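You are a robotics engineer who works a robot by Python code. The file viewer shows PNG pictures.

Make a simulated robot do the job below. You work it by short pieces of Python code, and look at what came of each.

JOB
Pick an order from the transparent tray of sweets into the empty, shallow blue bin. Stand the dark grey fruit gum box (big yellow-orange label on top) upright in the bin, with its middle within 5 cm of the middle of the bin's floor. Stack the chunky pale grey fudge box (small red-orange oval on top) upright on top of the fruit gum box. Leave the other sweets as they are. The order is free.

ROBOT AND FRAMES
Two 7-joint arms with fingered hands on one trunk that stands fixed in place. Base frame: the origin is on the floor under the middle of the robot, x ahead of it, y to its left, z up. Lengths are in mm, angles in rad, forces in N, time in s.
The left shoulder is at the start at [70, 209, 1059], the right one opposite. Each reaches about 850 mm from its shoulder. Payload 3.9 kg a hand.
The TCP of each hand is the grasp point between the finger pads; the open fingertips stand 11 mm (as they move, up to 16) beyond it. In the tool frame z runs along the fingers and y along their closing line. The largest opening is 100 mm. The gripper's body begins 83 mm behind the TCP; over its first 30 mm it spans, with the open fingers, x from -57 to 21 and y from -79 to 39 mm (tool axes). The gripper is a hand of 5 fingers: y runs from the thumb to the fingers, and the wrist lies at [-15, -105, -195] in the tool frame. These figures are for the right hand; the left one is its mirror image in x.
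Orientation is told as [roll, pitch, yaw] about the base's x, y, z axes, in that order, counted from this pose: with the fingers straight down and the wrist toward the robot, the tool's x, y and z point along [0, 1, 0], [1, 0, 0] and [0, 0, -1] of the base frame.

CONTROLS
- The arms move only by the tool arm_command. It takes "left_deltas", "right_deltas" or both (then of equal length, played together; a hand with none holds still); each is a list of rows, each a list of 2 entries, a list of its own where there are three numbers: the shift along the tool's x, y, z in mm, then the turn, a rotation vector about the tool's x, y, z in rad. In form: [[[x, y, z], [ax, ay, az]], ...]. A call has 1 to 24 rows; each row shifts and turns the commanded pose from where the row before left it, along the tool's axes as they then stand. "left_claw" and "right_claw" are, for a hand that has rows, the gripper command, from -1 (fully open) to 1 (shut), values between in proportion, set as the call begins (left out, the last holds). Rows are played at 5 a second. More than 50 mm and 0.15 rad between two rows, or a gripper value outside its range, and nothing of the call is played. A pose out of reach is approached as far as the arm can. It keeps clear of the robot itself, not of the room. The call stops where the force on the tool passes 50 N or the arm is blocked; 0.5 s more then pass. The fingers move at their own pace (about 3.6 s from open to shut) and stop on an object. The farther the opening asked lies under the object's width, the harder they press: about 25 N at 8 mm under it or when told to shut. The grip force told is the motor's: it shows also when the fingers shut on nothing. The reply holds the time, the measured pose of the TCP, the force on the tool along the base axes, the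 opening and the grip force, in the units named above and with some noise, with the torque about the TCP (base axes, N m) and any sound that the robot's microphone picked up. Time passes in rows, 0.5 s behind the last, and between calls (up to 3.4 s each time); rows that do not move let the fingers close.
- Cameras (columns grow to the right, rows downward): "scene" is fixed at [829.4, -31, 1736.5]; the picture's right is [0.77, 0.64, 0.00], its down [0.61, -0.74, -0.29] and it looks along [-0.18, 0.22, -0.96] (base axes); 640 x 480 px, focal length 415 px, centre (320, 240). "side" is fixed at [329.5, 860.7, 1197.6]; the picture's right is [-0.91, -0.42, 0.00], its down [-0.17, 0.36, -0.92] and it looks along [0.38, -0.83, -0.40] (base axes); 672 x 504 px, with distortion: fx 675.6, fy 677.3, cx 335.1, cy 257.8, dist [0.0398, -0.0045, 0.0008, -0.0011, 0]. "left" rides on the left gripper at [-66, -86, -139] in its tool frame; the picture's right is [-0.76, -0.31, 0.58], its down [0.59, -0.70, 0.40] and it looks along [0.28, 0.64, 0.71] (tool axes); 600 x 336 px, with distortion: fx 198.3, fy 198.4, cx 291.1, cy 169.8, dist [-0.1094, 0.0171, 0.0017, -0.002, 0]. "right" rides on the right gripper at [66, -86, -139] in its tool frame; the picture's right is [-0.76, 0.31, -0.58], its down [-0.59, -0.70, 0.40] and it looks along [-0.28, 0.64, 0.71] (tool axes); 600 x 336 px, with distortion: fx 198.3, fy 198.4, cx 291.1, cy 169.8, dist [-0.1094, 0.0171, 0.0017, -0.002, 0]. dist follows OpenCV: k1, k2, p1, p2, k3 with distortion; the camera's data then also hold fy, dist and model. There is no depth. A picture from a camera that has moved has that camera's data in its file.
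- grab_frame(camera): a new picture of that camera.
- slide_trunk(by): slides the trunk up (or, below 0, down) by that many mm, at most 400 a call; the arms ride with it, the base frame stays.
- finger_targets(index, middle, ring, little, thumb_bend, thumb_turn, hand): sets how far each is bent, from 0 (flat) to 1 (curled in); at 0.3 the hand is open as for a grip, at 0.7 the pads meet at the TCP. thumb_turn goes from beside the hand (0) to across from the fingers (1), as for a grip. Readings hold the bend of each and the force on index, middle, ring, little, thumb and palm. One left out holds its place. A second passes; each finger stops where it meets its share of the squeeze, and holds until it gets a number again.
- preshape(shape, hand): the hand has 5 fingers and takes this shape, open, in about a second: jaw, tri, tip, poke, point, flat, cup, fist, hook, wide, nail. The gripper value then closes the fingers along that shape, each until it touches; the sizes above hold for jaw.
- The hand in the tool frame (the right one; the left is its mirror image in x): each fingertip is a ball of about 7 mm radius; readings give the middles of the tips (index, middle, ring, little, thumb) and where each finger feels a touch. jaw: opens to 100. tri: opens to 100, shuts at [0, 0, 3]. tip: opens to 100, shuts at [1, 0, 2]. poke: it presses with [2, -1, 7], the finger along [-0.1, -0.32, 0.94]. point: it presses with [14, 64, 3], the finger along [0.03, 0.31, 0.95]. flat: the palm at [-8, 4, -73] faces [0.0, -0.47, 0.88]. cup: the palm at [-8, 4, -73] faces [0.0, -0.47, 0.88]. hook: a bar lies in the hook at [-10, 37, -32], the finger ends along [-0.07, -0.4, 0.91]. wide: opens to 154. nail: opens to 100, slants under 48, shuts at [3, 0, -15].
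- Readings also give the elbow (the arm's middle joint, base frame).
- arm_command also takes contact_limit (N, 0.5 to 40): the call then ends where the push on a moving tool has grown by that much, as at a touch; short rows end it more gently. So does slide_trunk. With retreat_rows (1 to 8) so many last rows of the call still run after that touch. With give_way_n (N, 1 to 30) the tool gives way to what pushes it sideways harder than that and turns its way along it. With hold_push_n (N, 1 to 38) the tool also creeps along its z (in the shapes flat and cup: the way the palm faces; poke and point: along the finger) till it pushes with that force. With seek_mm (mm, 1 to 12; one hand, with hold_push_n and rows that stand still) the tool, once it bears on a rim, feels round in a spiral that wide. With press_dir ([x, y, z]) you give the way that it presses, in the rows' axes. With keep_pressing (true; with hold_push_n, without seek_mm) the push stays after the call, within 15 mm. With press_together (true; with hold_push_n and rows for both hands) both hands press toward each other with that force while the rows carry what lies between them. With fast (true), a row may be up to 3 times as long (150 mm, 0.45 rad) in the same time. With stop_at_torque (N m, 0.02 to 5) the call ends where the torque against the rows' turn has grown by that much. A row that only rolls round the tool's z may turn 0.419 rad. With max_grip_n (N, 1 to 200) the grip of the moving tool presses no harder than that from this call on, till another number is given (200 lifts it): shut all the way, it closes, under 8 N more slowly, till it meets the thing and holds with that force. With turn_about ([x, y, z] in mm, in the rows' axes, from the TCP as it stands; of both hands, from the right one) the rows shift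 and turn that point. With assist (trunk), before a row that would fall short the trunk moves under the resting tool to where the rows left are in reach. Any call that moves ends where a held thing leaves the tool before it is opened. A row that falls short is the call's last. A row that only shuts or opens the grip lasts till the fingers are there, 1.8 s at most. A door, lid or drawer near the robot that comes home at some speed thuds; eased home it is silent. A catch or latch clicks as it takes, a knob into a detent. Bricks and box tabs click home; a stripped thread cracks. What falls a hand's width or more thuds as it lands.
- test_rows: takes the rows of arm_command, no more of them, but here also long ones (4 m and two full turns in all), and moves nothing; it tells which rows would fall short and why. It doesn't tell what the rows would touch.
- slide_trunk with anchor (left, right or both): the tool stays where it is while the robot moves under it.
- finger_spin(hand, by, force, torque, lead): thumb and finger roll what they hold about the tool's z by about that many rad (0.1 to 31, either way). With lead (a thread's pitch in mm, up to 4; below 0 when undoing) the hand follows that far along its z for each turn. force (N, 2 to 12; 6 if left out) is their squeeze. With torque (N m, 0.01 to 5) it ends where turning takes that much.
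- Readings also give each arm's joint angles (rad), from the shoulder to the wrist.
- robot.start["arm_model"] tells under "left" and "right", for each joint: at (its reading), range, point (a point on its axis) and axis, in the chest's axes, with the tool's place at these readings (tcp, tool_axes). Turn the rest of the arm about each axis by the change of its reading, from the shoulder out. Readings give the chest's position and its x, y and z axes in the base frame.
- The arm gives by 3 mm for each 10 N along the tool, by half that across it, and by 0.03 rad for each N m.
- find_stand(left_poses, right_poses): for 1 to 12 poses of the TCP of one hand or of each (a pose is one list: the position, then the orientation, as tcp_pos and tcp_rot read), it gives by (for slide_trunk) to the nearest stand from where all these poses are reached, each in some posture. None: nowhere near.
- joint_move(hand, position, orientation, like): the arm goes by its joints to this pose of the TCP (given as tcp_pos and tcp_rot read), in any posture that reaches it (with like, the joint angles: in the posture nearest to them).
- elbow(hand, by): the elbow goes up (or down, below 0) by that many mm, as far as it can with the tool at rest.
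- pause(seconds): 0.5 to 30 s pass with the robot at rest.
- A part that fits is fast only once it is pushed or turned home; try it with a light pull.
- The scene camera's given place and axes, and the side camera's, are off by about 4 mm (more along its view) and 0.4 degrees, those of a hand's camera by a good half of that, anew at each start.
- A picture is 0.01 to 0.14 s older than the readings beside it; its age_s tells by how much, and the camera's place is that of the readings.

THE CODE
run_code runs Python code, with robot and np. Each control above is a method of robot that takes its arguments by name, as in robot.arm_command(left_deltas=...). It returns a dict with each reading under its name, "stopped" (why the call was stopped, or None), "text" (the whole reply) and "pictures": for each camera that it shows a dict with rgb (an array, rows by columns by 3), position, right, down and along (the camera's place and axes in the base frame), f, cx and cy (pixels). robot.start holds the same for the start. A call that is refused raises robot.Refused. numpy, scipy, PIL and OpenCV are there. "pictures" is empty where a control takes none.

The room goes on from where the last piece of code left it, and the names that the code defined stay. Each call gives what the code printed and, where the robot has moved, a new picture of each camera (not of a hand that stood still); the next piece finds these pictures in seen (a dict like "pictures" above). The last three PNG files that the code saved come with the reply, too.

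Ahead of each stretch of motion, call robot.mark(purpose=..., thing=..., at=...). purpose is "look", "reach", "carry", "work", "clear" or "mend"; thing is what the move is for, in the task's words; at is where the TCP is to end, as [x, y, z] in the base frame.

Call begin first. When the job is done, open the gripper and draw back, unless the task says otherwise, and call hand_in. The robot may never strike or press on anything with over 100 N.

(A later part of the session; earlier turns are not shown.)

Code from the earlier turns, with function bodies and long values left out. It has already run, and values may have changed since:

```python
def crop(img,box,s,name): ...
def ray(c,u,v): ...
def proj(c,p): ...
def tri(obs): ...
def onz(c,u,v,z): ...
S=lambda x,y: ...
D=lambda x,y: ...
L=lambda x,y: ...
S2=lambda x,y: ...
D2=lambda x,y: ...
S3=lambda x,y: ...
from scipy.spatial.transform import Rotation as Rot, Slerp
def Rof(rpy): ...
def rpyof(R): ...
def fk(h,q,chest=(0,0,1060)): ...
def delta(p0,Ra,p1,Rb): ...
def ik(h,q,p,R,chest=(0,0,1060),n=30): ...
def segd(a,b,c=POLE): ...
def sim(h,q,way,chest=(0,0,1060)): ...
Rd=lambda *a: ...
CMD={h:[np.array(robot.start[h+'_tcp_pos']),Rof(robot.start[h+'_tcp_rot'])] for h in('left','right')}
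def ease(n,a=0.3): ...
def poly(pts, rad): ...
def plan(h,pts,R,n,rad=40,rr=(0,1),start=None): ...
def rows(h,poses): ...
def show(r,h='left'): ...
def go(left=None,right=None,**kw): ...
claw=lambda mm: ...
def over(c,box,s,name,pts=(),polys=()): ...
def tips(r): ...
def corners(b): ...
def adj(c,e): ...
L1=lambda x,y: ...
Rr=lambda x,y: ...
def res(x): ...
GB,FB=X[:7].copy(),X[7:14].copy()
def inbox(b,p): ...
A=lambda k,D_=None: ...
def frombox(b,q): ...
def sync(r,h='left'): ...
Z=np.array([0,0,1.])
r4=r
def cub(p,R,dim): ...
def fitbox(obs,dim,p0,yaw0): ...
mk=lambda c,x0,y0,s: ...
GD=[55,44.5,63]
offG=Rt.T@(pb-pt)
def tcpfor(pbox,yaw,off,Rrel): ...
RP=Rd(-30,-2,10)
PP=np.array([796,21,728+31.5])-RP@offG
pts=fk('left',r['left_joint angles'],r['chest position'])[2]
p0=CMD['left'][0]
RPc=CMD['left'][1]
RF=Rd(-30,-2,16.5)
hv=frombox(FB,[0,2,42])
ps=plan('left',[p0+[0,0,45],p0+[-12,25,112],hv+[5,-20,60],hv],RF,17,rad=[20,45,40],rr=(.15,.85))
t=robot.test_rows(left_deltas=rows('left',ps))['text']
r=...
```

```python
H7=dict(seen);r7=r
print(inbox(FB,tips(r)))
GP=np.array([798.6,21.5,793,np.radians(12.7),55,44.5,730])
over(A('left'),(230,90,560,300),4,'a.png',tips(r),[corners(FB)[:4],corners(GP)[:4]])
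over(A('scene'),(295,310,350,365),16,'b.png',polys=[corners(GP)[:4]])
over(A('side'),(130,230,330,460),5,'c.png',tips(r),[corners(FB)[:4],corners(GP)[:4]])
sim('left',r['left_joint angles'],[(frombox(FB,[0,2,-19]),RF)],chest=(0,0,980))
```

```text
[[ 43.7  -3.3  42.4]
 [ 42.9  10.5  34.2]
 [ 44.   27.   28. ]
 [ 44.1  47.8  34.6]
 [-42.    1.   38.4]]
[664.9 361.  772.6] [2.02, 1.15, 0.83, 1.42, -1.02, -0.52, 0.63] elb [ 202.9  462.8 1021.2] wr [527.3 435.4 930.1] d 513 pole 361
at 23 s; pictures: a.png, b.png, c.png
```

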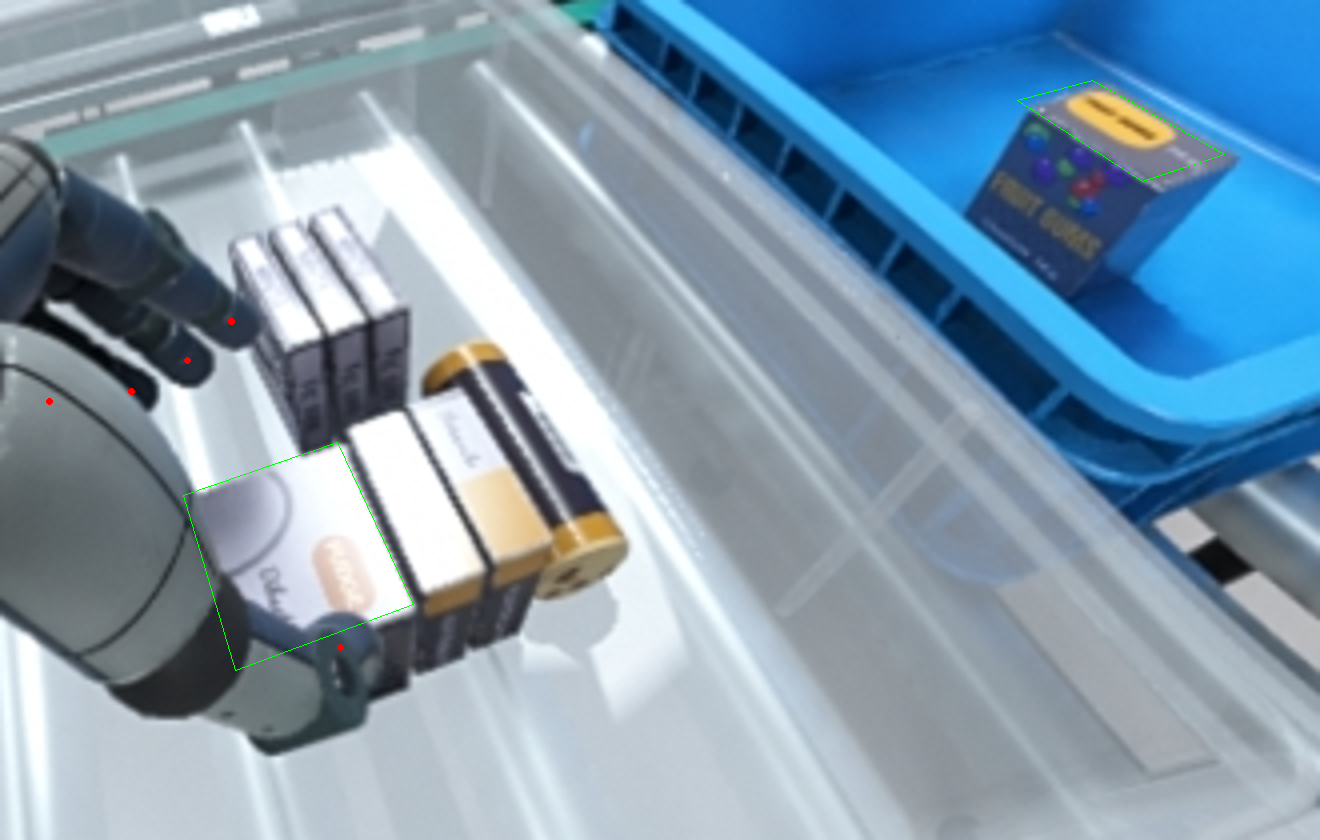

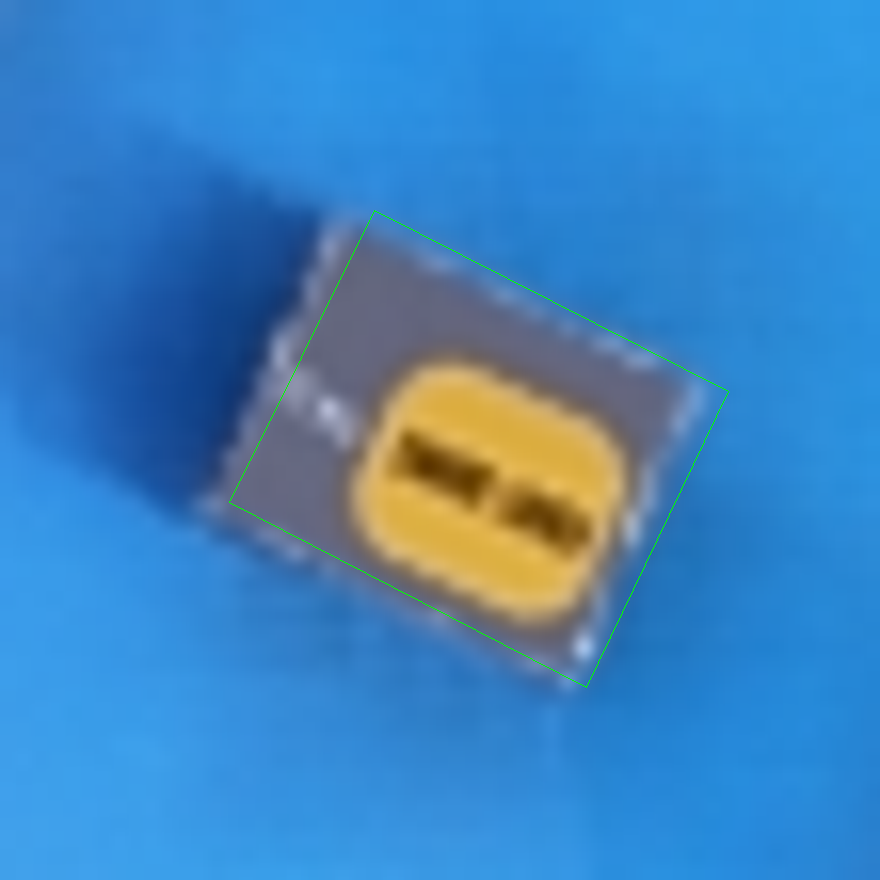

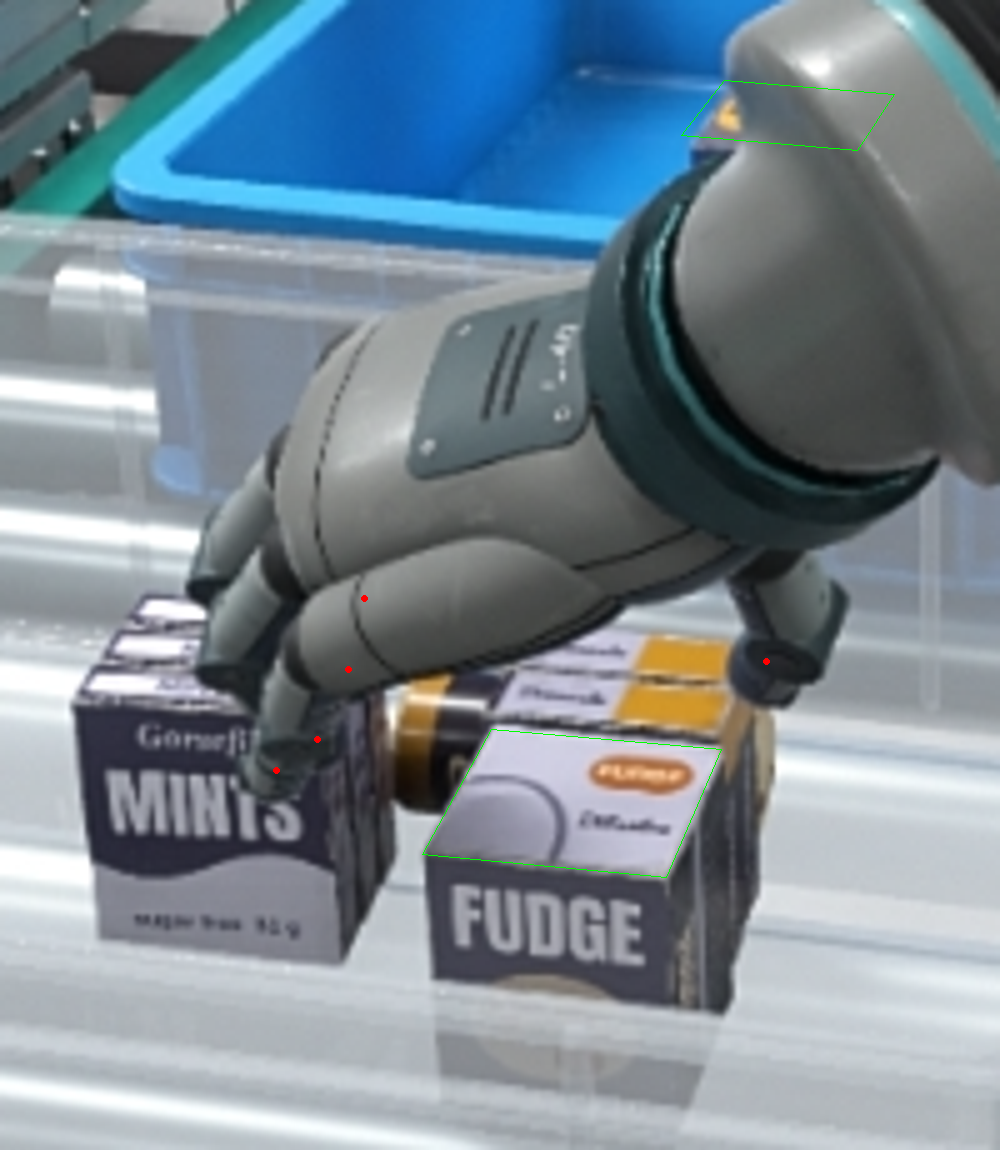

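```python
l=mk(A('left'),230,90,4);s=mk(A('scene'),295,310,16);d=mk(A('side'),130,230,5)
pg,Rg=fitbox([(s(712,382),0),(s(338,205),1),(s(198,505),2),(s(570,692),3),(l(1030,108),0),(l(1160,193),1),(l(1240,159),2),(l(1100,85),3),(l(1068,302),5),(d(692,150),0)],GD,[796,20,760],.22)
tg=frombox(FB,[-.5,2,-20])
ps=plan('left',[tg],RF,7)
robot.mark(purpose='reach',thing='fudge box',at=tg.tolist())
r=go(left=ps,left_claw=claw(63),contact_limit=4);print(r['stopped'],r['left_tcp_pos'],r['left_finger forces'],r['left_opening']);print(inbox(FB,tips(r)))
if not r['stopped'] and max(r['left_finger forces'])<.5:
    r=robot.finger_targets(index=0.64,middle=0.64,thumb_bend=0.64,hand='left');show(r);print(inbox(FB,tips(r)))
```

```text
fit [794.9  17.3 760.8] [-2.8  1.1 14.7] rms 0.73
None [664.5, 361.0, 771.3] [0.1, 0.0, 0.0, 0.0, 0.0, 0.0] 64.6
[[ 37.7  -4.7 -20. ]
 [ 39.   10.3 -28.1]
 [ 39.6  24.9 -32.8]
 [ 40.1  47.3 -27.4]
 [-38.7   0.6 -24.2]]
stopped None t 26.9 chest [-0.0, -1.4, 981.6]
  left_tcp_pos [664.6, 361.1, 773.2]
  left_tcp_rot [-0.52, -0.034, 0.286]
  left_contact_force [-0.1, -0.1, 4.2]
  left_mean force [-0.17, 0.03, 0.77]
  left_torque [-0.03, 0.11, -0.02]
  left_opening 50.8
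  left_grip_force 9.1
  left_shape fingers
  left_bend [0.44, 0.46, 0.44, 0.45, 0.51, 1.0]
  left_finger forces [6.8, 2.3, 0.0, 0.1, 9.3, 0.0]
  left_fingertips [[-8.3, 37.6, 3.3], [10.3, 35.4, 6.6], [26.4, 39.7, 0.9], [43.1, 40.6, -14.9], [-0.6, -26.9, 6.1]]
  left_touch [[-8.3, 30.1, -19.4], [11.1, 30.6, 7.9], None, None, [-1.0, -21.7, 5.7]]
  left_joint angles [2.028, 1.141, 0.813, 1.419, -1.005, -0.522, 0.625]
  left_elbow [204.4, 463.6, 1025.5]
  cmd [664.4 360.8 771.6] [-0.524, -0.035, 0.288]
[[ 37.4  -6.3 -15.9]
 [ 35.4   8.2 -28. ]
 [ 39.7  25.  -30.9]
 [ 40.2  47.3 -25.5]
 [-26.9  -1.6 -24.3]]
at 27 s; pictures: scene, left, side
```

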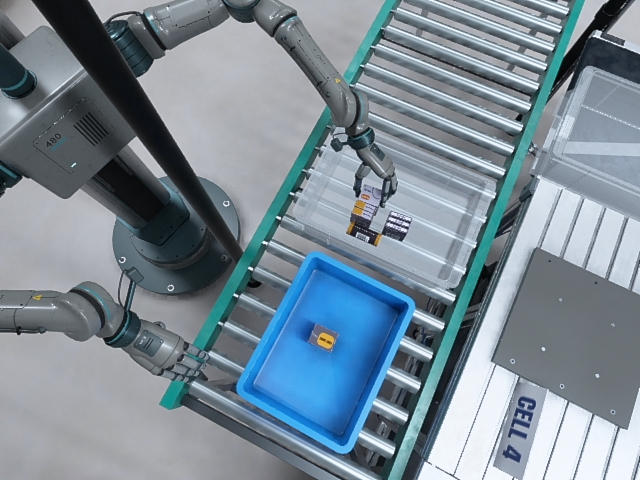

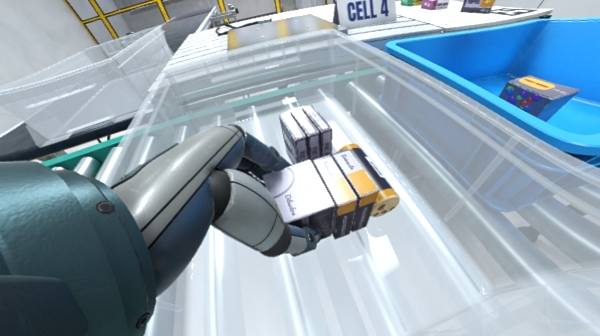

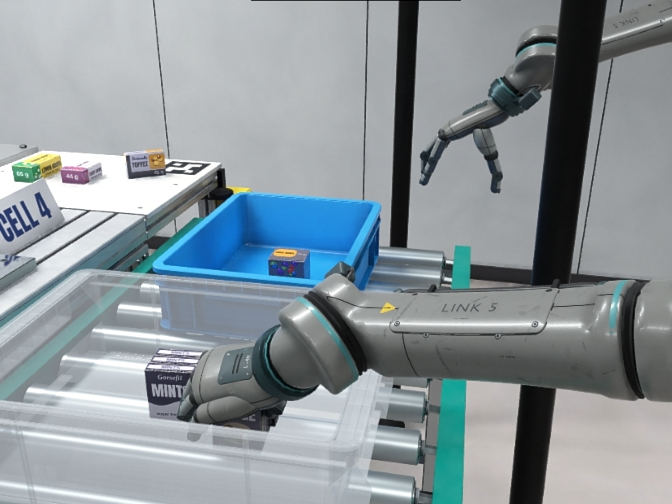

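```python
H8=dict(seen)
over(A('left'),(230,90,420,270),6,'a.png',polys=[corners(FB)[:4]])
over(A('side'),(255,235,325,290),14,'b.png')
p0=CMD['left'][0];vv=np.array([-np.sin(FB[3]),np.cos(FB[3]),0])
ps=plan('left',[p0+6*vv+12*Z,p0+6*vv+75*Z,p0-8*vv+[4,0,130]],RF,9,rad=[10,30])
robot.mark(purpose='carry',thing='fudge box',at=[791,20,834])
r=go(left=ps);show(r)
```

```text
stopped None t 29.0 chest [0.2, -0.2, 981.6]
  left_tcp_pos [671.5, 352.8, 901.1]
  left_tcp_rot [-0.518, -0.033, 0.286]
  left_contact_force [0.0, -0.4, -1.4]
  left_torque [-0.01, -0.01, -0.01]
  left_opening 49.6
  left_grip_force 8.4
  left_shape fingers
  left_bend [0.45, 0.45, 0.44, 0.45, 0.63, 1.0]
  left_finger forces [5.3, 3.0, 0.0, 0.0, 8.6, 0.0]
  left_fingertips [[-8.3, 36.8, 3.6], [11.0, 37.1, 6.8], [26.4, 39.7, 0.9], [43.1, 40.6, -14.9], [1.3, -26.0, 5.9]]
  left_touch [[-8.0, 28.8, -16.2], [10.6, 31.8, 7.2], None, None, [1.0, -20.7, 5.3]]
  left_joint angles [2.25, 1.108, 0.864, 1.386, -0.935, -0.838, 0.789]
  left_elbow [197.5, 454.9, 1057.5]
  left joints allow a turn about the tool's z of [1.222, -1.571]
  cmd [670.6 353.2 901.6] [-0.524, -0.035, 0.288]
at 29 s; pictures: scene, left, side, a.png, b.png
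```

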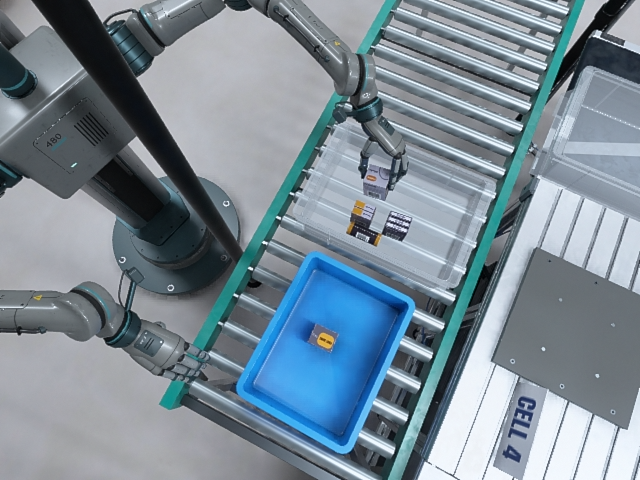

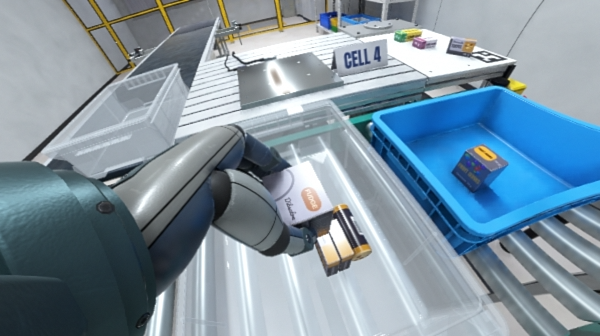

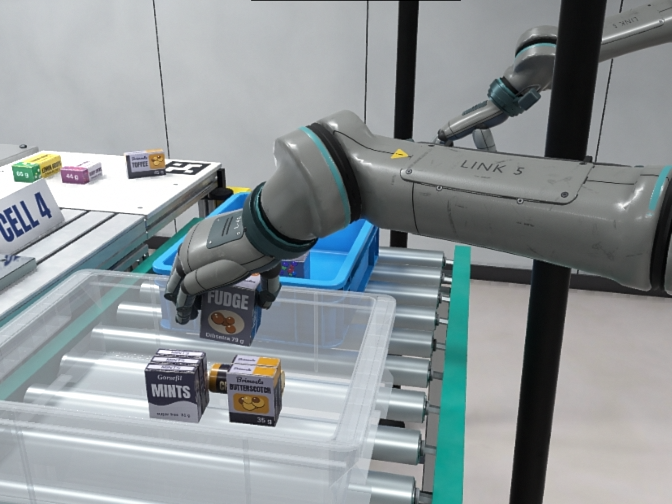

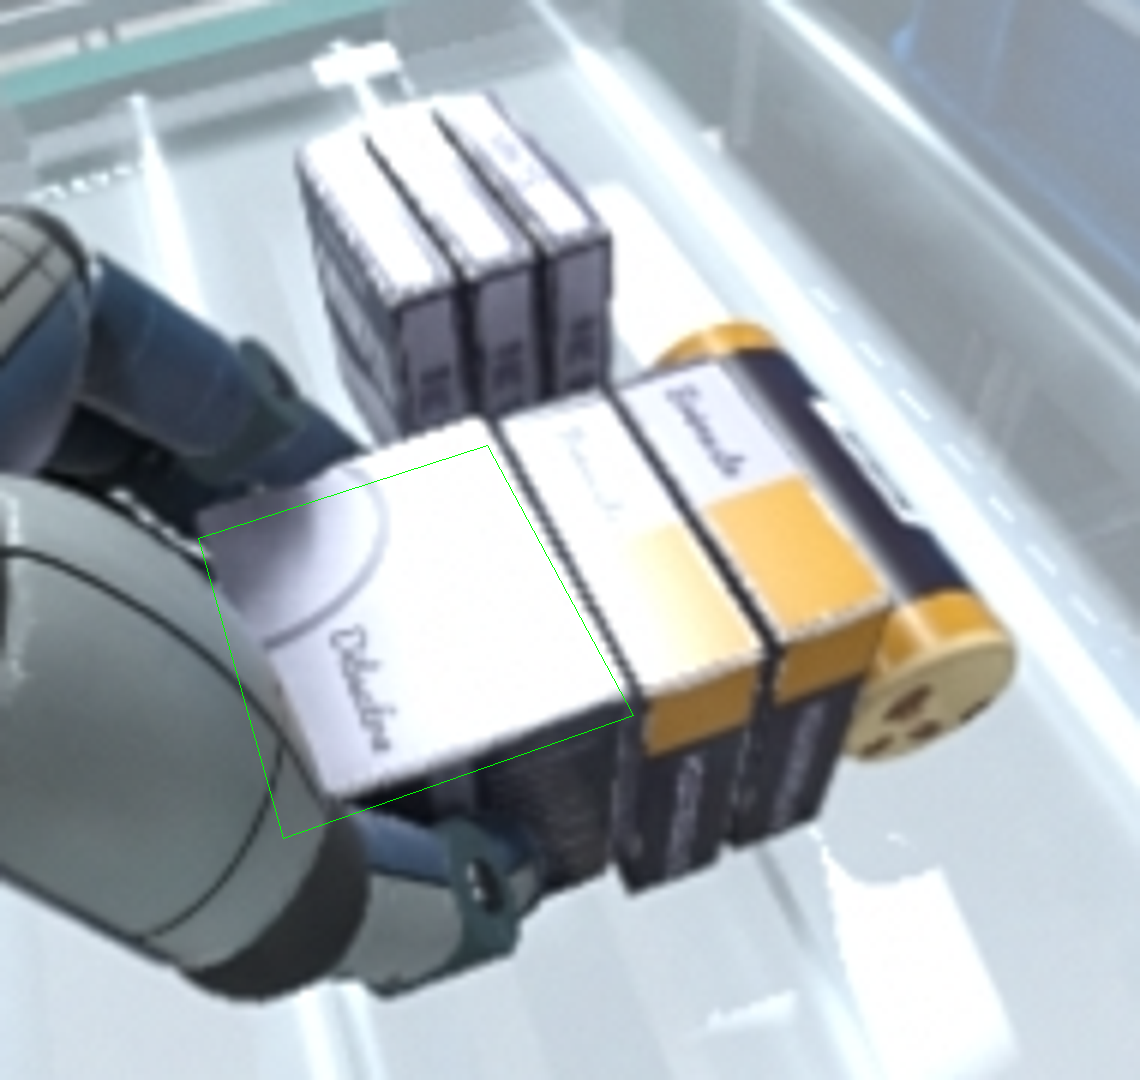

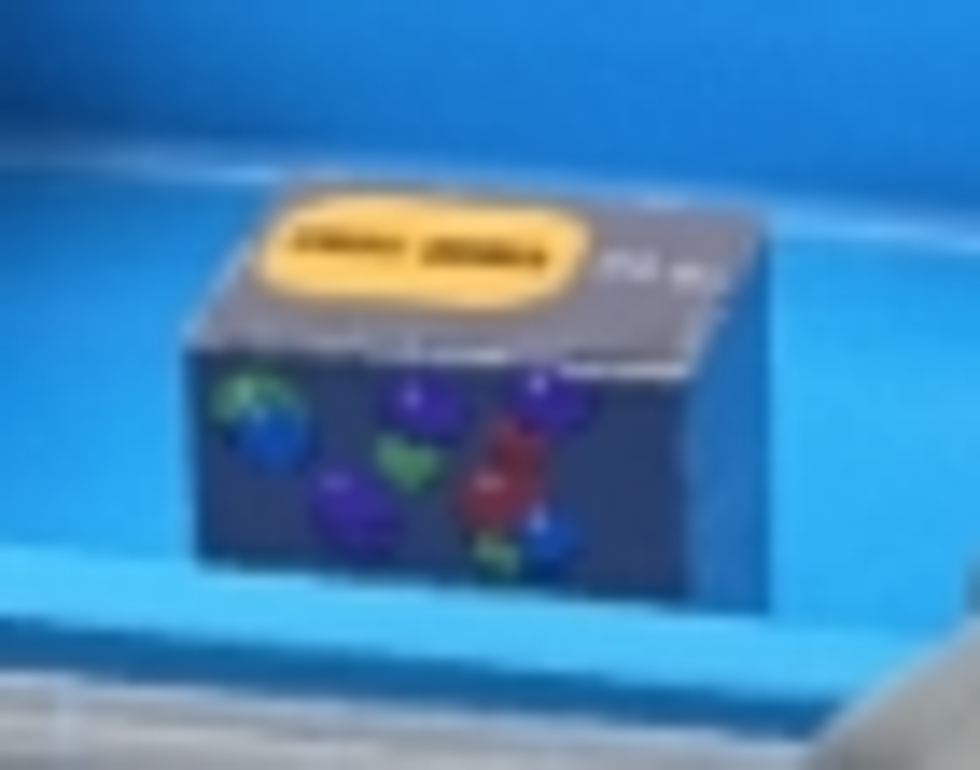

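```python
H9=dict(seen);r9=r
over(A('left'),(230,130,370,280),7,'b.png')
over(A('side'),(160,255,300,360),8,'a.png')
over(A('scene'),(345,140,415,210),13,'c.png')
```

```text
at 29 s; pictures: b.png, a.png, c.png
```

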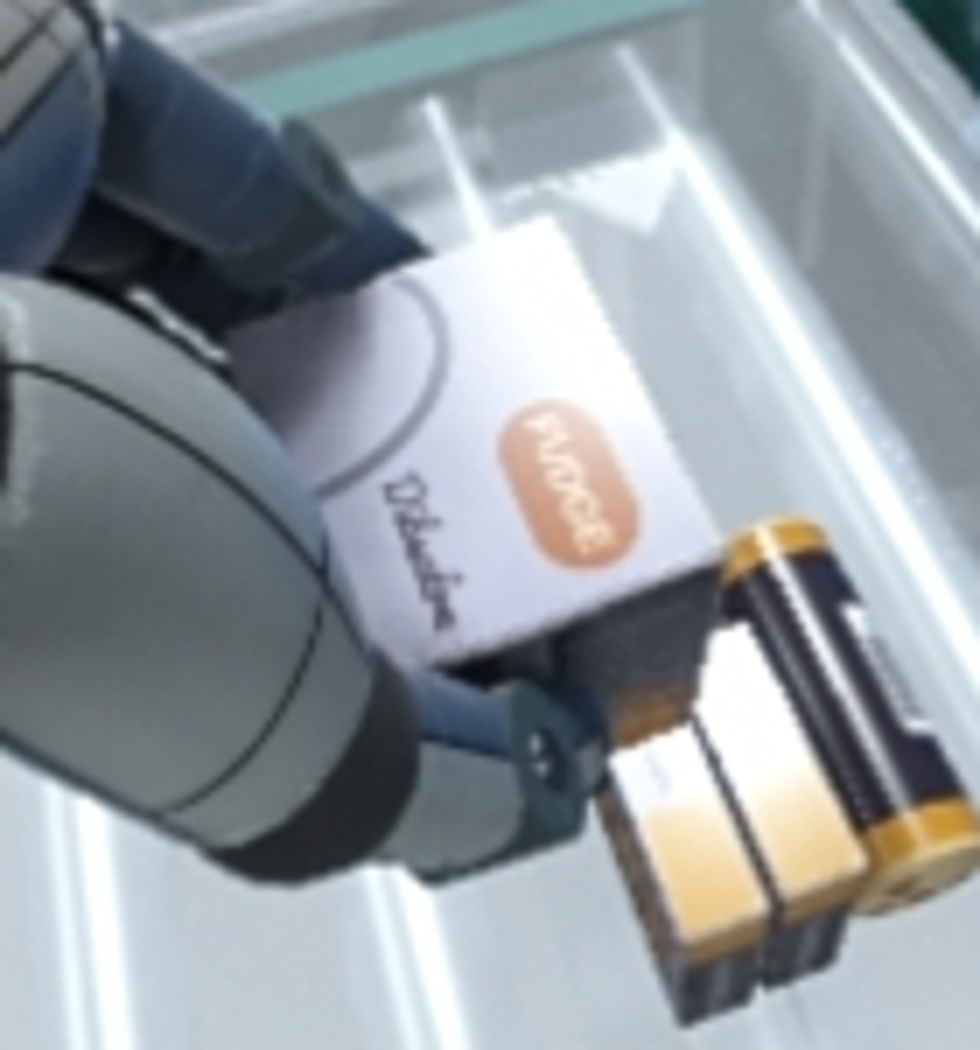

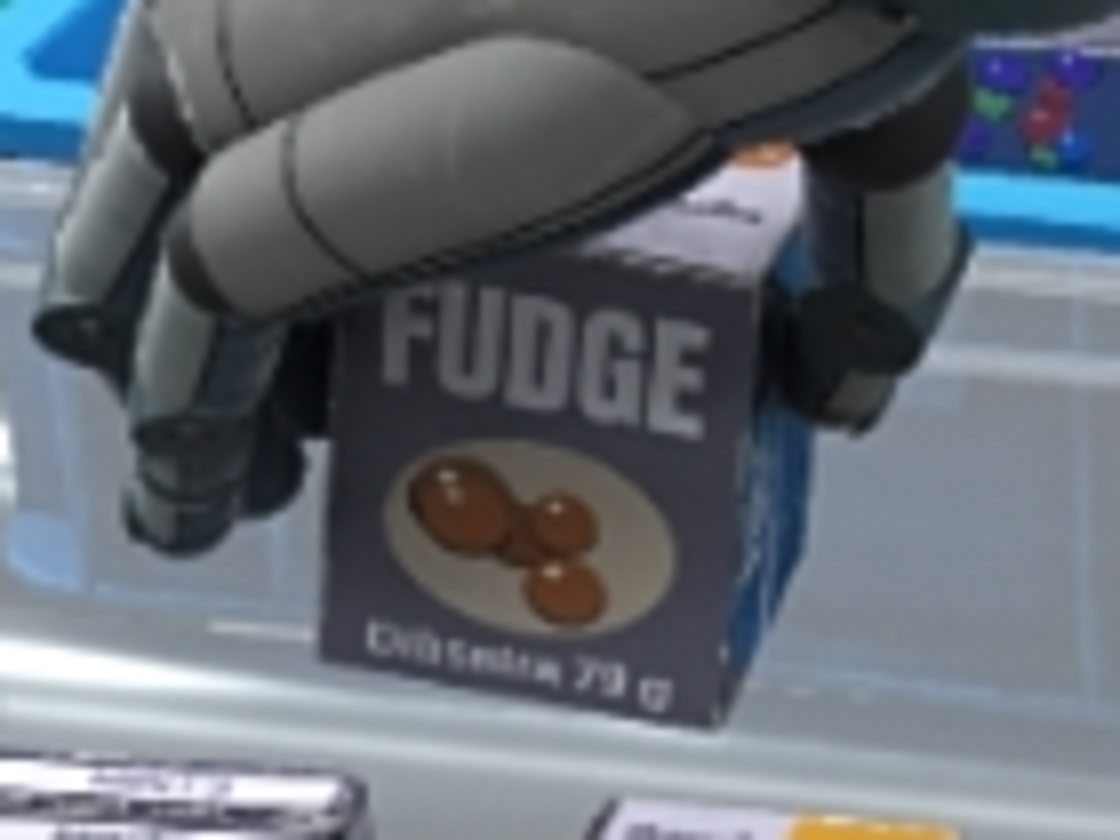

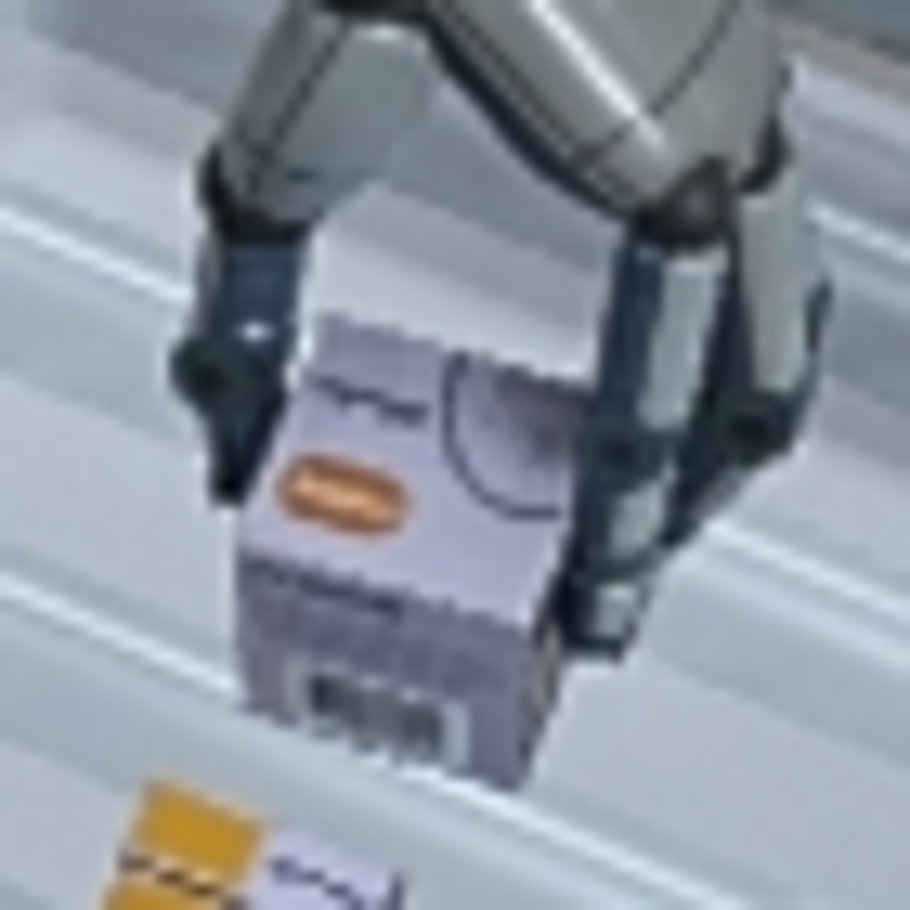

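```python
l=mk(A('left'),230,130,7);d=mk(A('side'),160,255,8);s=mk(A('scene'),345,140,13)
FD=[50.8,46,63]
pb,Rb=fitbox([(l(552,212),3),(l(730,550),2),(l(695,718),6),(l(222,335),0),(d(318,660),4),(d(720,730),5),(d(805,548),6),(d(760,287),1),(s(322,312),1),(s(236,548),2),(s(530,625),3),(s(246,712),6),(s(520,795),7)],FD,[675,352,891],.3)
pt,Rt=np.array(r9['left_tcp_pos']),Rof(r9['left_tcp_rot'])
offF=Rt.T@(pb-pt);RrelF=Rt.T@Rb;print(pb-pt)
s=mk(A('scene',H7),295,310,16);d=mk(A('side',H8),255,235,14);l=mk(A('left',H7),230,90,4)
Gt=np.array([tri(o)[0] for o in([s(712,382),d(185,345)],[s(338,205),d(690,378)],[s(198,505),d(770,212)],[s(570,692),d(292,175)])]);print(Gt,Gt.mean(0))
GC=np.array([795,17.8,791.5])
for yw in (14.5,18):
    pp,Rp=tcpfor(GC+31.5*Z,np.radians(yw),offF,RrelF);print(np.degrees(rpyof(Rp)))
    sim('left',r9['left_joint angles'],[([735,170,902],Rp),(pp+[0,0,30],Rp),(pp,Rp)],chest=(0,0,981))
```

```text
fit [678.1 352.9 886.7] [-0.9 -7.6 17.9] rms 0.34
[  6.6   0.1 -14.4]
[[817.8  49.1 789.1]
 [762.8  35.  789.9]
 [774.5  -8.6 790.6]
 [829.3   4.3 790.2]] [796.1  20.  790. ]
[-29.    5.7  13. ]
[735 170 902] [2.08, 0.59, 0.94, 1.1, -0.77, -0.9, 1.0] elb [ 299.9  348.2 1088.7] wr [ 624.6  254.9 1074.9] d 564 pole 241
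[790.4  18.4 868.1] [1.8, 0.04, 1.02, 0.46, -0.68, -0.98, 1.01] elb [ 354.9  195.7 1031.8] wr [ 680.   103.3 1041. ] d 622 pole 109
[790.4  18.4 838.1] [1.77, 0.06, 1.0, 0.51, -0.71, -0.9, 1.01] elb [ 356.6  201.2 1022.6] wr [ 680.   103.3 1011. ] d 620 pole 114
[-29.    5.7  16.5]
[735 170 902] [2.11, 0.58, 0.9, 1.14, -0.82, -0.87, 1.1] elb [ 297.1  347.5 1095.3] wr [ 619.6  248.  1074.9] d 559 pole 236
[790.4  18.1 868.1] [1.83, 0.06, 0.98, 0.54, -0.74, -0.94, 1.14] elb [ 353.5  200.8 1040. ] wr [ 675.    96.1 1041. ] d 618 pole 111
[790.4  18.1 838.1] [1.8, 0.07, 0.96, 0.58, -0.77, -0.87, 1.14] elb [ 355.4  204.7 1030.4] wr [ 675.    96.1 1011. ] d 616 pole 114
at 29 s; pictures: none, as the robot has not moved
```

```python
GC=np.array([795.5,18.8,791])
RS=Rd(-29.2,4.5,14.5)
PS=GC+31.5*Z-RS@offF-[1.5,0,0]
ps=plan('left',[[698,270,917],[765,85,905],PS+[0,0,20]],RS,14,rad=70,rr=(0,.9))
t=robot.test_rows(left_deltas=rows('left',ps))['text'];print(t)
sim('left',r9['left_joint angles'],ps[6:],chest=(0,0,981))
if t.startswith('every'):
    robot.mark(purpose='carry',thing='fudge box',at=PS.tolist())
    r=go(left=ps);show(r)
    pts=fk('left',r['left_joint angles'],r['chest position'])[2];print('pole',segd(pts[3],pts[5]))
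```

```text
every row is in reach
left fingertips at the last pose, as now bent (base frame): [[828.0, 20.0, 854.0], [824.0, 34.0, 842.0], [822.0, 51.0, 840.0], [817.0, 72.0, 846.0], [765.0, 11.0, 853.0]]
[730.3 180.8 911.2] [2.15, 0.65, 0.88, 1.23, -0.91, -0.79, 1.09] elb [ 283.8  364.2 1099.3] wr [ 604.4  259.3 1076.3] d 545 pole 244
[743.  145.7 908.8] [2.11, 0.54, 0.9, 1.15, -0.88, -0.8, 1.12] elb [ 301.5  337.5 1098.2] wr [ 619.5  225.  1075.4] d 558 pole 220
[755.6 111.  903.2] [2.06, 0.43, 0.92, 1.04, -0.85, -0.82, 1.13] elb [ 318.2  308.5 1092.2] wr [ 634.6  191.1 1071.1] d 572 pole 196
[767.8  77.5 892.2] [1.99, 0.32, 0.95, 0.92, -0.82, -0.84, 1.14] elb [ 333.4  277.5 1080.1] wr [ 649.3  158.4 1061.5] d 587 pole 171
[777.4  51.  878.9] [1.93, 0.23, 0.97, 0.79, -0.79, -0.86, 1.13] elb [ 344.2  249.9 1064.7] wr [ 661.   132.6 1049.4] d 600 pole 150
[784.   33.1 867.4] [1.88, 0.16, 0.98, 0.7, -0.79, -0.87, 1.12] elb [ 350.1  229.8 1051.9] wr [ 667.7  114.8 1038. ] d 608 pole 134
[787.8  22.7 860. ] [1.84, 0.11, 0.98, 0.63, -0.78, -0.87, 1.11] elb [ 352.9  216.8 1042.8] wr [ 671.5  104.4 1030.6] d 613 pole 123
[789.1  19.2 857.5] [1.83, 0.1, 0.99, 0.61, -0.78, -0.88, 1.1] elb [ 353.7  212.1 1039.4] wr [ 672.8  100.9 1028.1] d 614 pole 120
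stopped None t 32.3 chest [0.5, -0.5, 980.3]
  left_tcp_pos [790.6, 19.2, 856.8]
  left_tcp_rot [-0.509, 0.081, 0.256]
  left_contact_force [0.1, 0.5, -1.2]
  left_torque [0.0, 0.04, 0.0]
  left_opening 49.6
  left_grip_force 8.5
  left_shape fingers
  left_bend [0.45, 0.45, 0.44, 0.45, 0.63, 1.0]
  left_finger forces [5.4, 3.1, 0.0, 0.0, 8.5, 0.0]
  left_fingertips [[-8.3, 36.8, 3.6], [11.0, 37.1, 6.8], [26.4, 39.7, 0.9], [43.1, 40.6, -14.9], [1.3, -26.0, 5.9]]
  left_touch [[-8.3, 28.7, -15.6], [10.7, 30.5, 7.3], None, None, [1.1, -20.8, 4.4]]
  left_joint angles [1.829, 0.077, 0.965, 0.579, -0.738, -0.887, 1.089]
  left_elbow [353.0, 206.0, 1035.9]
  left joints allow a turn about the tool's z of [0.698, -0.175]
  cmd [789.1  19.2 857.5] [-0.51, 0.079, 0.253]
pole 115.00255855568425
at 32 s; pictures: scene, left, side
```

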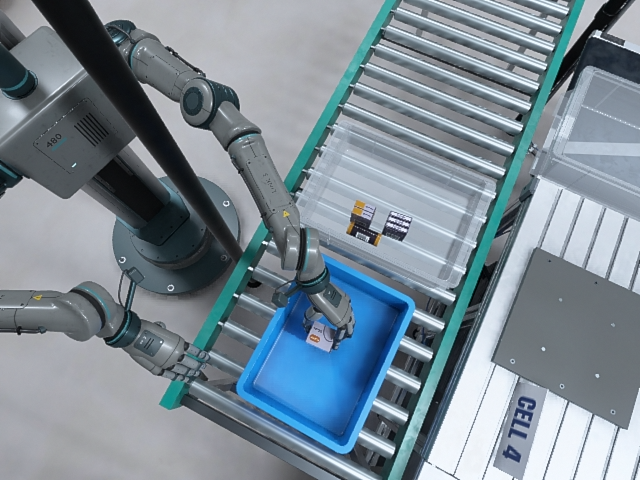

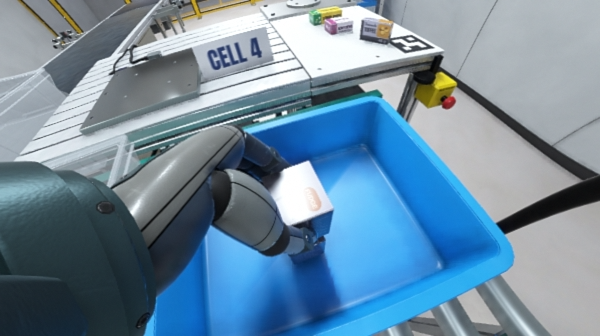

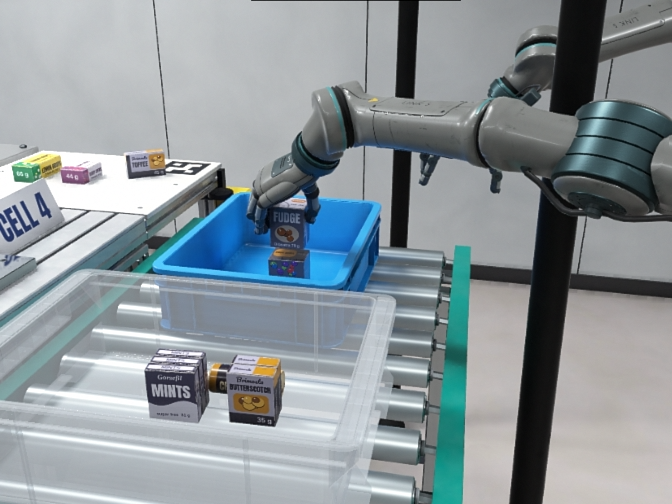

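```python
H10=dict(seen);r10=r
pt,Rt=np.array(r['left_tcp_pos']),Rof(r['left_tcp_rot'])
cf=cub(pt+Rt@offF,Rt@RrelF,FD);cg=cub(GC-31.5*Z,Rot.from_euler('z',np.radians(14.3)).as_matrix(),GD);print(cf[4:].mean(0))
over(A('left'),(240,140,370,280),7,'b.png',np.r_[cf,cg])
over(A('side'),(245,185,330,290),10,'a.png',np.r_[cf,cg])
over(A('scene'),(295,305,350,360),16,'c.png',cf[:4],[cg[:4]])
```

```text
[796.1  18.8 810.3]
at 32 s; pictures: b.png, a.png, c.png
```

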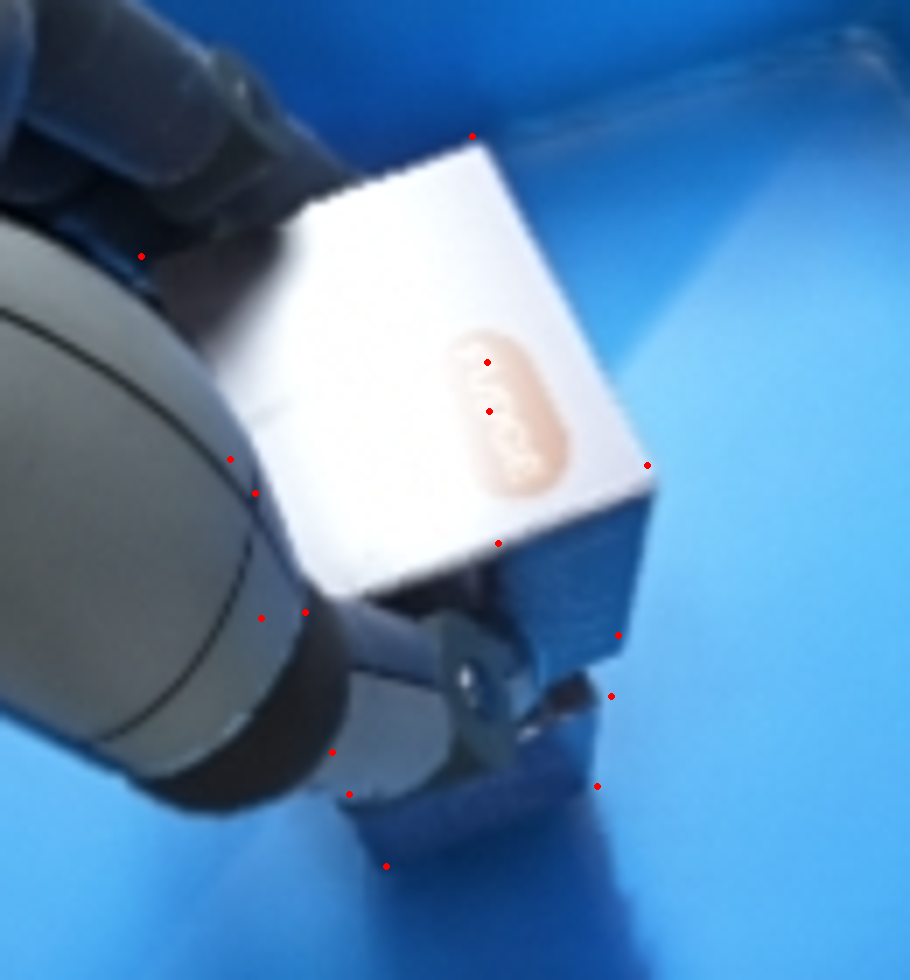

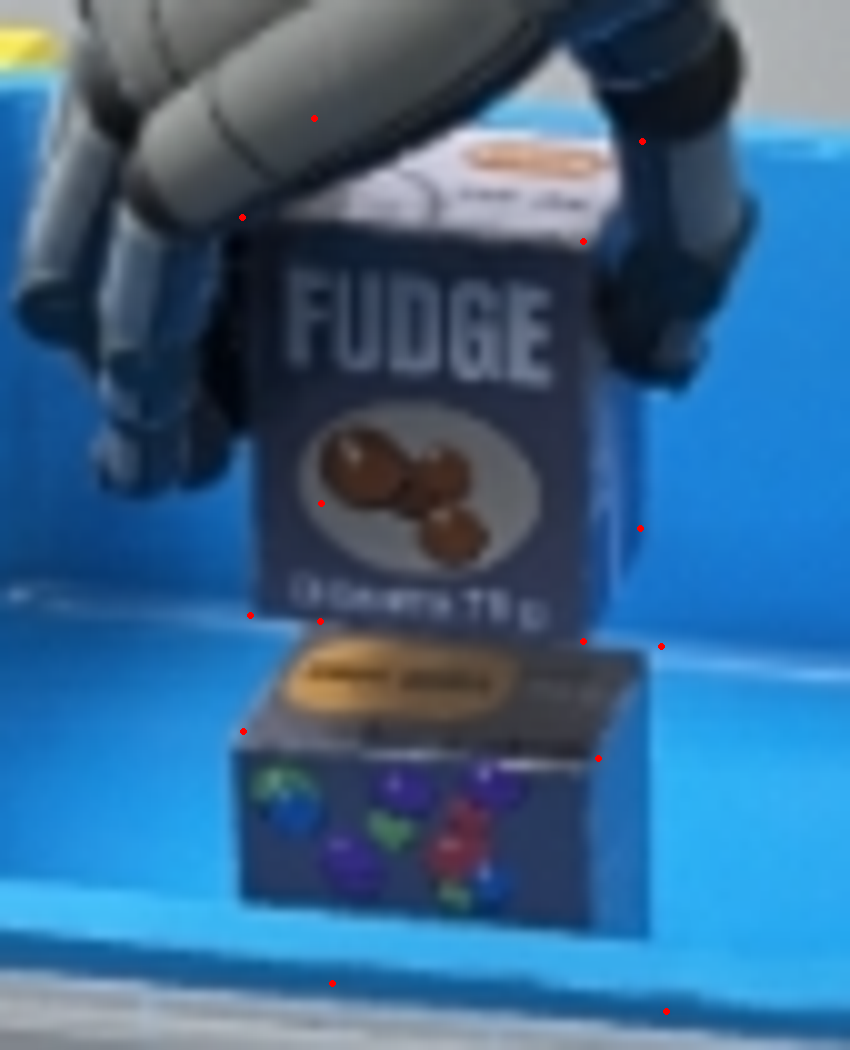

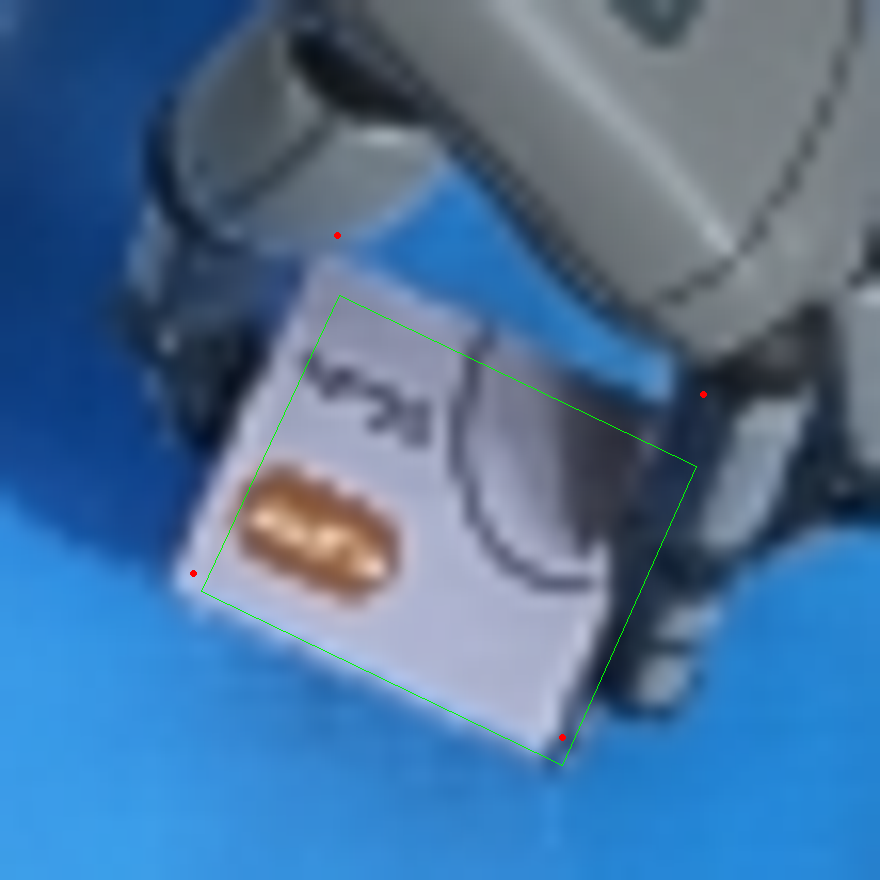

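```python
p0=CMD['left'][0];sh=np.array([1.2,3.3,0])
ps=[(p0+sh*min(1,dz/10)-Z*dz,RS) for dz in (4,9,13,16,18,20,22,24,26)]
r=go(left=ps,contact_limit=2.5);show(r)
```

```text
stopped stopped in row 7 (left hand): the force on the tool changed by as much as was asked; the commanded pose now lies on the row's line, as far along as the tool got t 34.1 chest [0.3, -0.6, 980.2]
  left_tcp_pos [791.2, 22.9, 839.8]
  left_tcp_rot [-0.509, 0.082, 0.255]
  left_contact_force [0.3, 0.5, 0.3]
  left_torque [0.0, 0.03, 0.0]
  left_opening 49.6
  left_grip_force 8.3
  left_shape fingers
  left_bend [0.45, 0.45, 0.44, 0.45, 0.63, 1.0]
  left_finger forces [5.9, 2.9, 0.0, 0.1, 8.6, 0.0]
  left_fingertips [[-8.3, 36.8, 3.6], [11.0, 37.1, 6.8], [26.4, 39.7, 0.9], [43.1, 40.6, -14.9], [0.8, -26.0, 6.6]]
  left_touch [[-8.6, 28.2, -15.6], [10.5, 31.0, 7.8], None, None, [0.5, -21.4, 4.2]]
  left_joint angles [1.805, 0.086, 0.953, 0.583, -0.74, -0.853, 1.068]
  left_elbow [354.5, 208.4, 1029.3]
  left joints allow a turn about the tool's z of [0.698, -0.175]
  cmd [791.2  22.9 839.8] [-0.509, 0.082, 0.255]
at 34 s; pictures: scene, left, side
```

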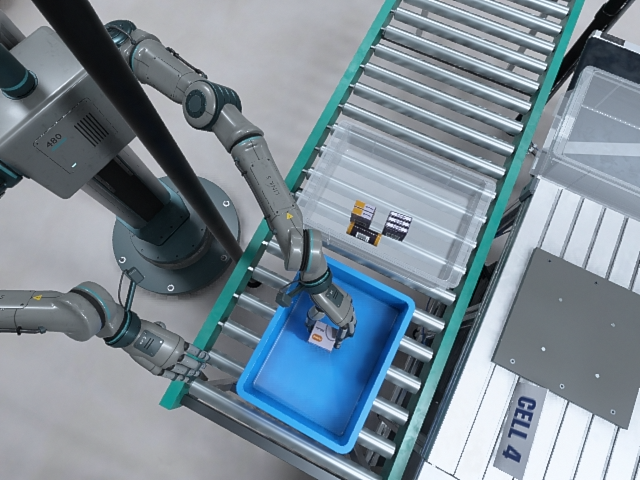

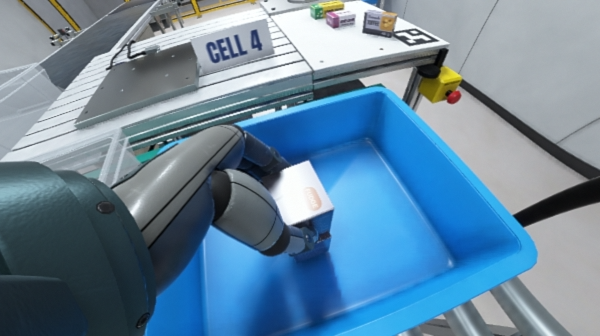

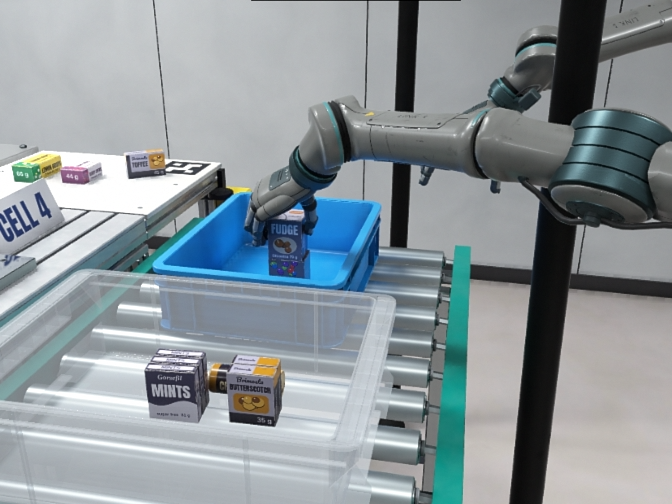

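```python
p0=CMD['left'][0];CMD['left'][1]=RS
end=np.array([715,165,965.])
ps=plan('left',[p0+[-9,30,55],end],RS,9,rad=35)
t=robot.test_rows(left_deltas=rows('left',ps))['text'];print(t)
sim('left',r['left_joint angles'],ps[:5],chest=(0,0,980))
if t.startswith('every'):
    robot.mark(purpose='clear',thing='fudge box',at=end.tolist())
    r=robot.finger_targets(index=.3,middle=.3,ring=.3,little=.3,thumb_bend=.3,hand='left')
    print(r['stopped'],r['left_opening'],r['left_finger forces'],r['left_fingertips'])
    ft=np.array(r['left_fingertips'])
    if max(r['left_finger forces'])<.5 and ft[0,1]>43 and ft[4,1]<-34:
        r=go(left=ps,left_claw=-1);show(r)
```

```text
every row is in reach
left fingertips at the last pose, as now bent (base frame): [[753.0, 165.0, 962.0], [749.0, 179.0, 950.0], [747.0, 197.0, 948.0], [742.0, 218.0, 954.0], [690.0, 156.0, 961.0]]
[790.3  25.8 845.1] [1.82, 0.11, 0.95, 0.62, -0.75, -0.84, 1.07] elb [ 354.2  215.  1035.9] wr [ 674.1  107.5 1015.7] d 614 pole 123
[787.7  34.5 861.1] [1.86, 0.14, 0.95, 0.66, -0.74, -0.86, 1.08] elb [ 351.5  224.4 1046.6] wr [ 671.5  116.2 1031.7] d 611 pole 131
[781.6  50.9 886.2] [1.93, 0.2, 0.95, 0.73, -0.73, -0.89, 1.09] elb [ 345.3  241.6 1063.8] wr [ 665.3  132.6 1056.7] d 605 pole 145
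[769.9  73.4 907.3] [2.0, 0.29, 0.94, 0.85, -0.74, -0.9, 1.11] elb [ 334.6  267.  1082.5] wr [ 653.6  155.  1077.9] d 594 pole 165
[755.   98.3 923.2] [2.07, 0.38, 0.93, 0.97, -0.75, -0.9, 1.12] elb [ 320.5  294.  1097.8] wr [ 638.7  180.  1093.8] d 581 pole 185
None 97.3 [0.1, 0.0, 0.1, 0.0, 0.0, 0.0] [[-5.4, 55.5, 0.7], [10.3, 57.1, 4.0], [25.8, 42.7, 2.1], [41.7, 50.3, -18.2], [7.4, -56.7, 2.4]]
stopped None t 37.5 chest [0.4, -0.6, 980.7]
  left_tcp_pos [714.8, 165.5, 965.9]
  left_tcp_rot [-0.508, 0.08, 0.257]
  left_contact_force [0.1, -0.5, -0.4]
  left_torque [-0.02, 0.01, 0.0]
  left_opening 97.8
  left_grip_force 0.0
  left_shape jaw
  left_bend [0.3, 0.3, 0.29, 0.3, 0.32, 0.98]
  left_finger forces [0.0, 0.0, 0.0, 0.0, 0.0, 0.0]
  left_fingertips [[-5.7, 56.2, 0.1], [10.3, 57.1, 4.0], [28.3, 57.9, 1.8], [43.4, 54.0, -20.8], [0.4, -57.8, 3.0]]
  left_joint angles [2.25, 0.599, 0.885, 1.183, -0.738, -0.97, 1.105]
  left_elbow [277.0, 350.7, 1122.7]
  left joints allow a turn about the tool's z of [1.222, -1.047]
  cmd [715. 165. 965.] [-0.51, 0.079, 0.253]
at 38 s; pictures: scene, left, side
```

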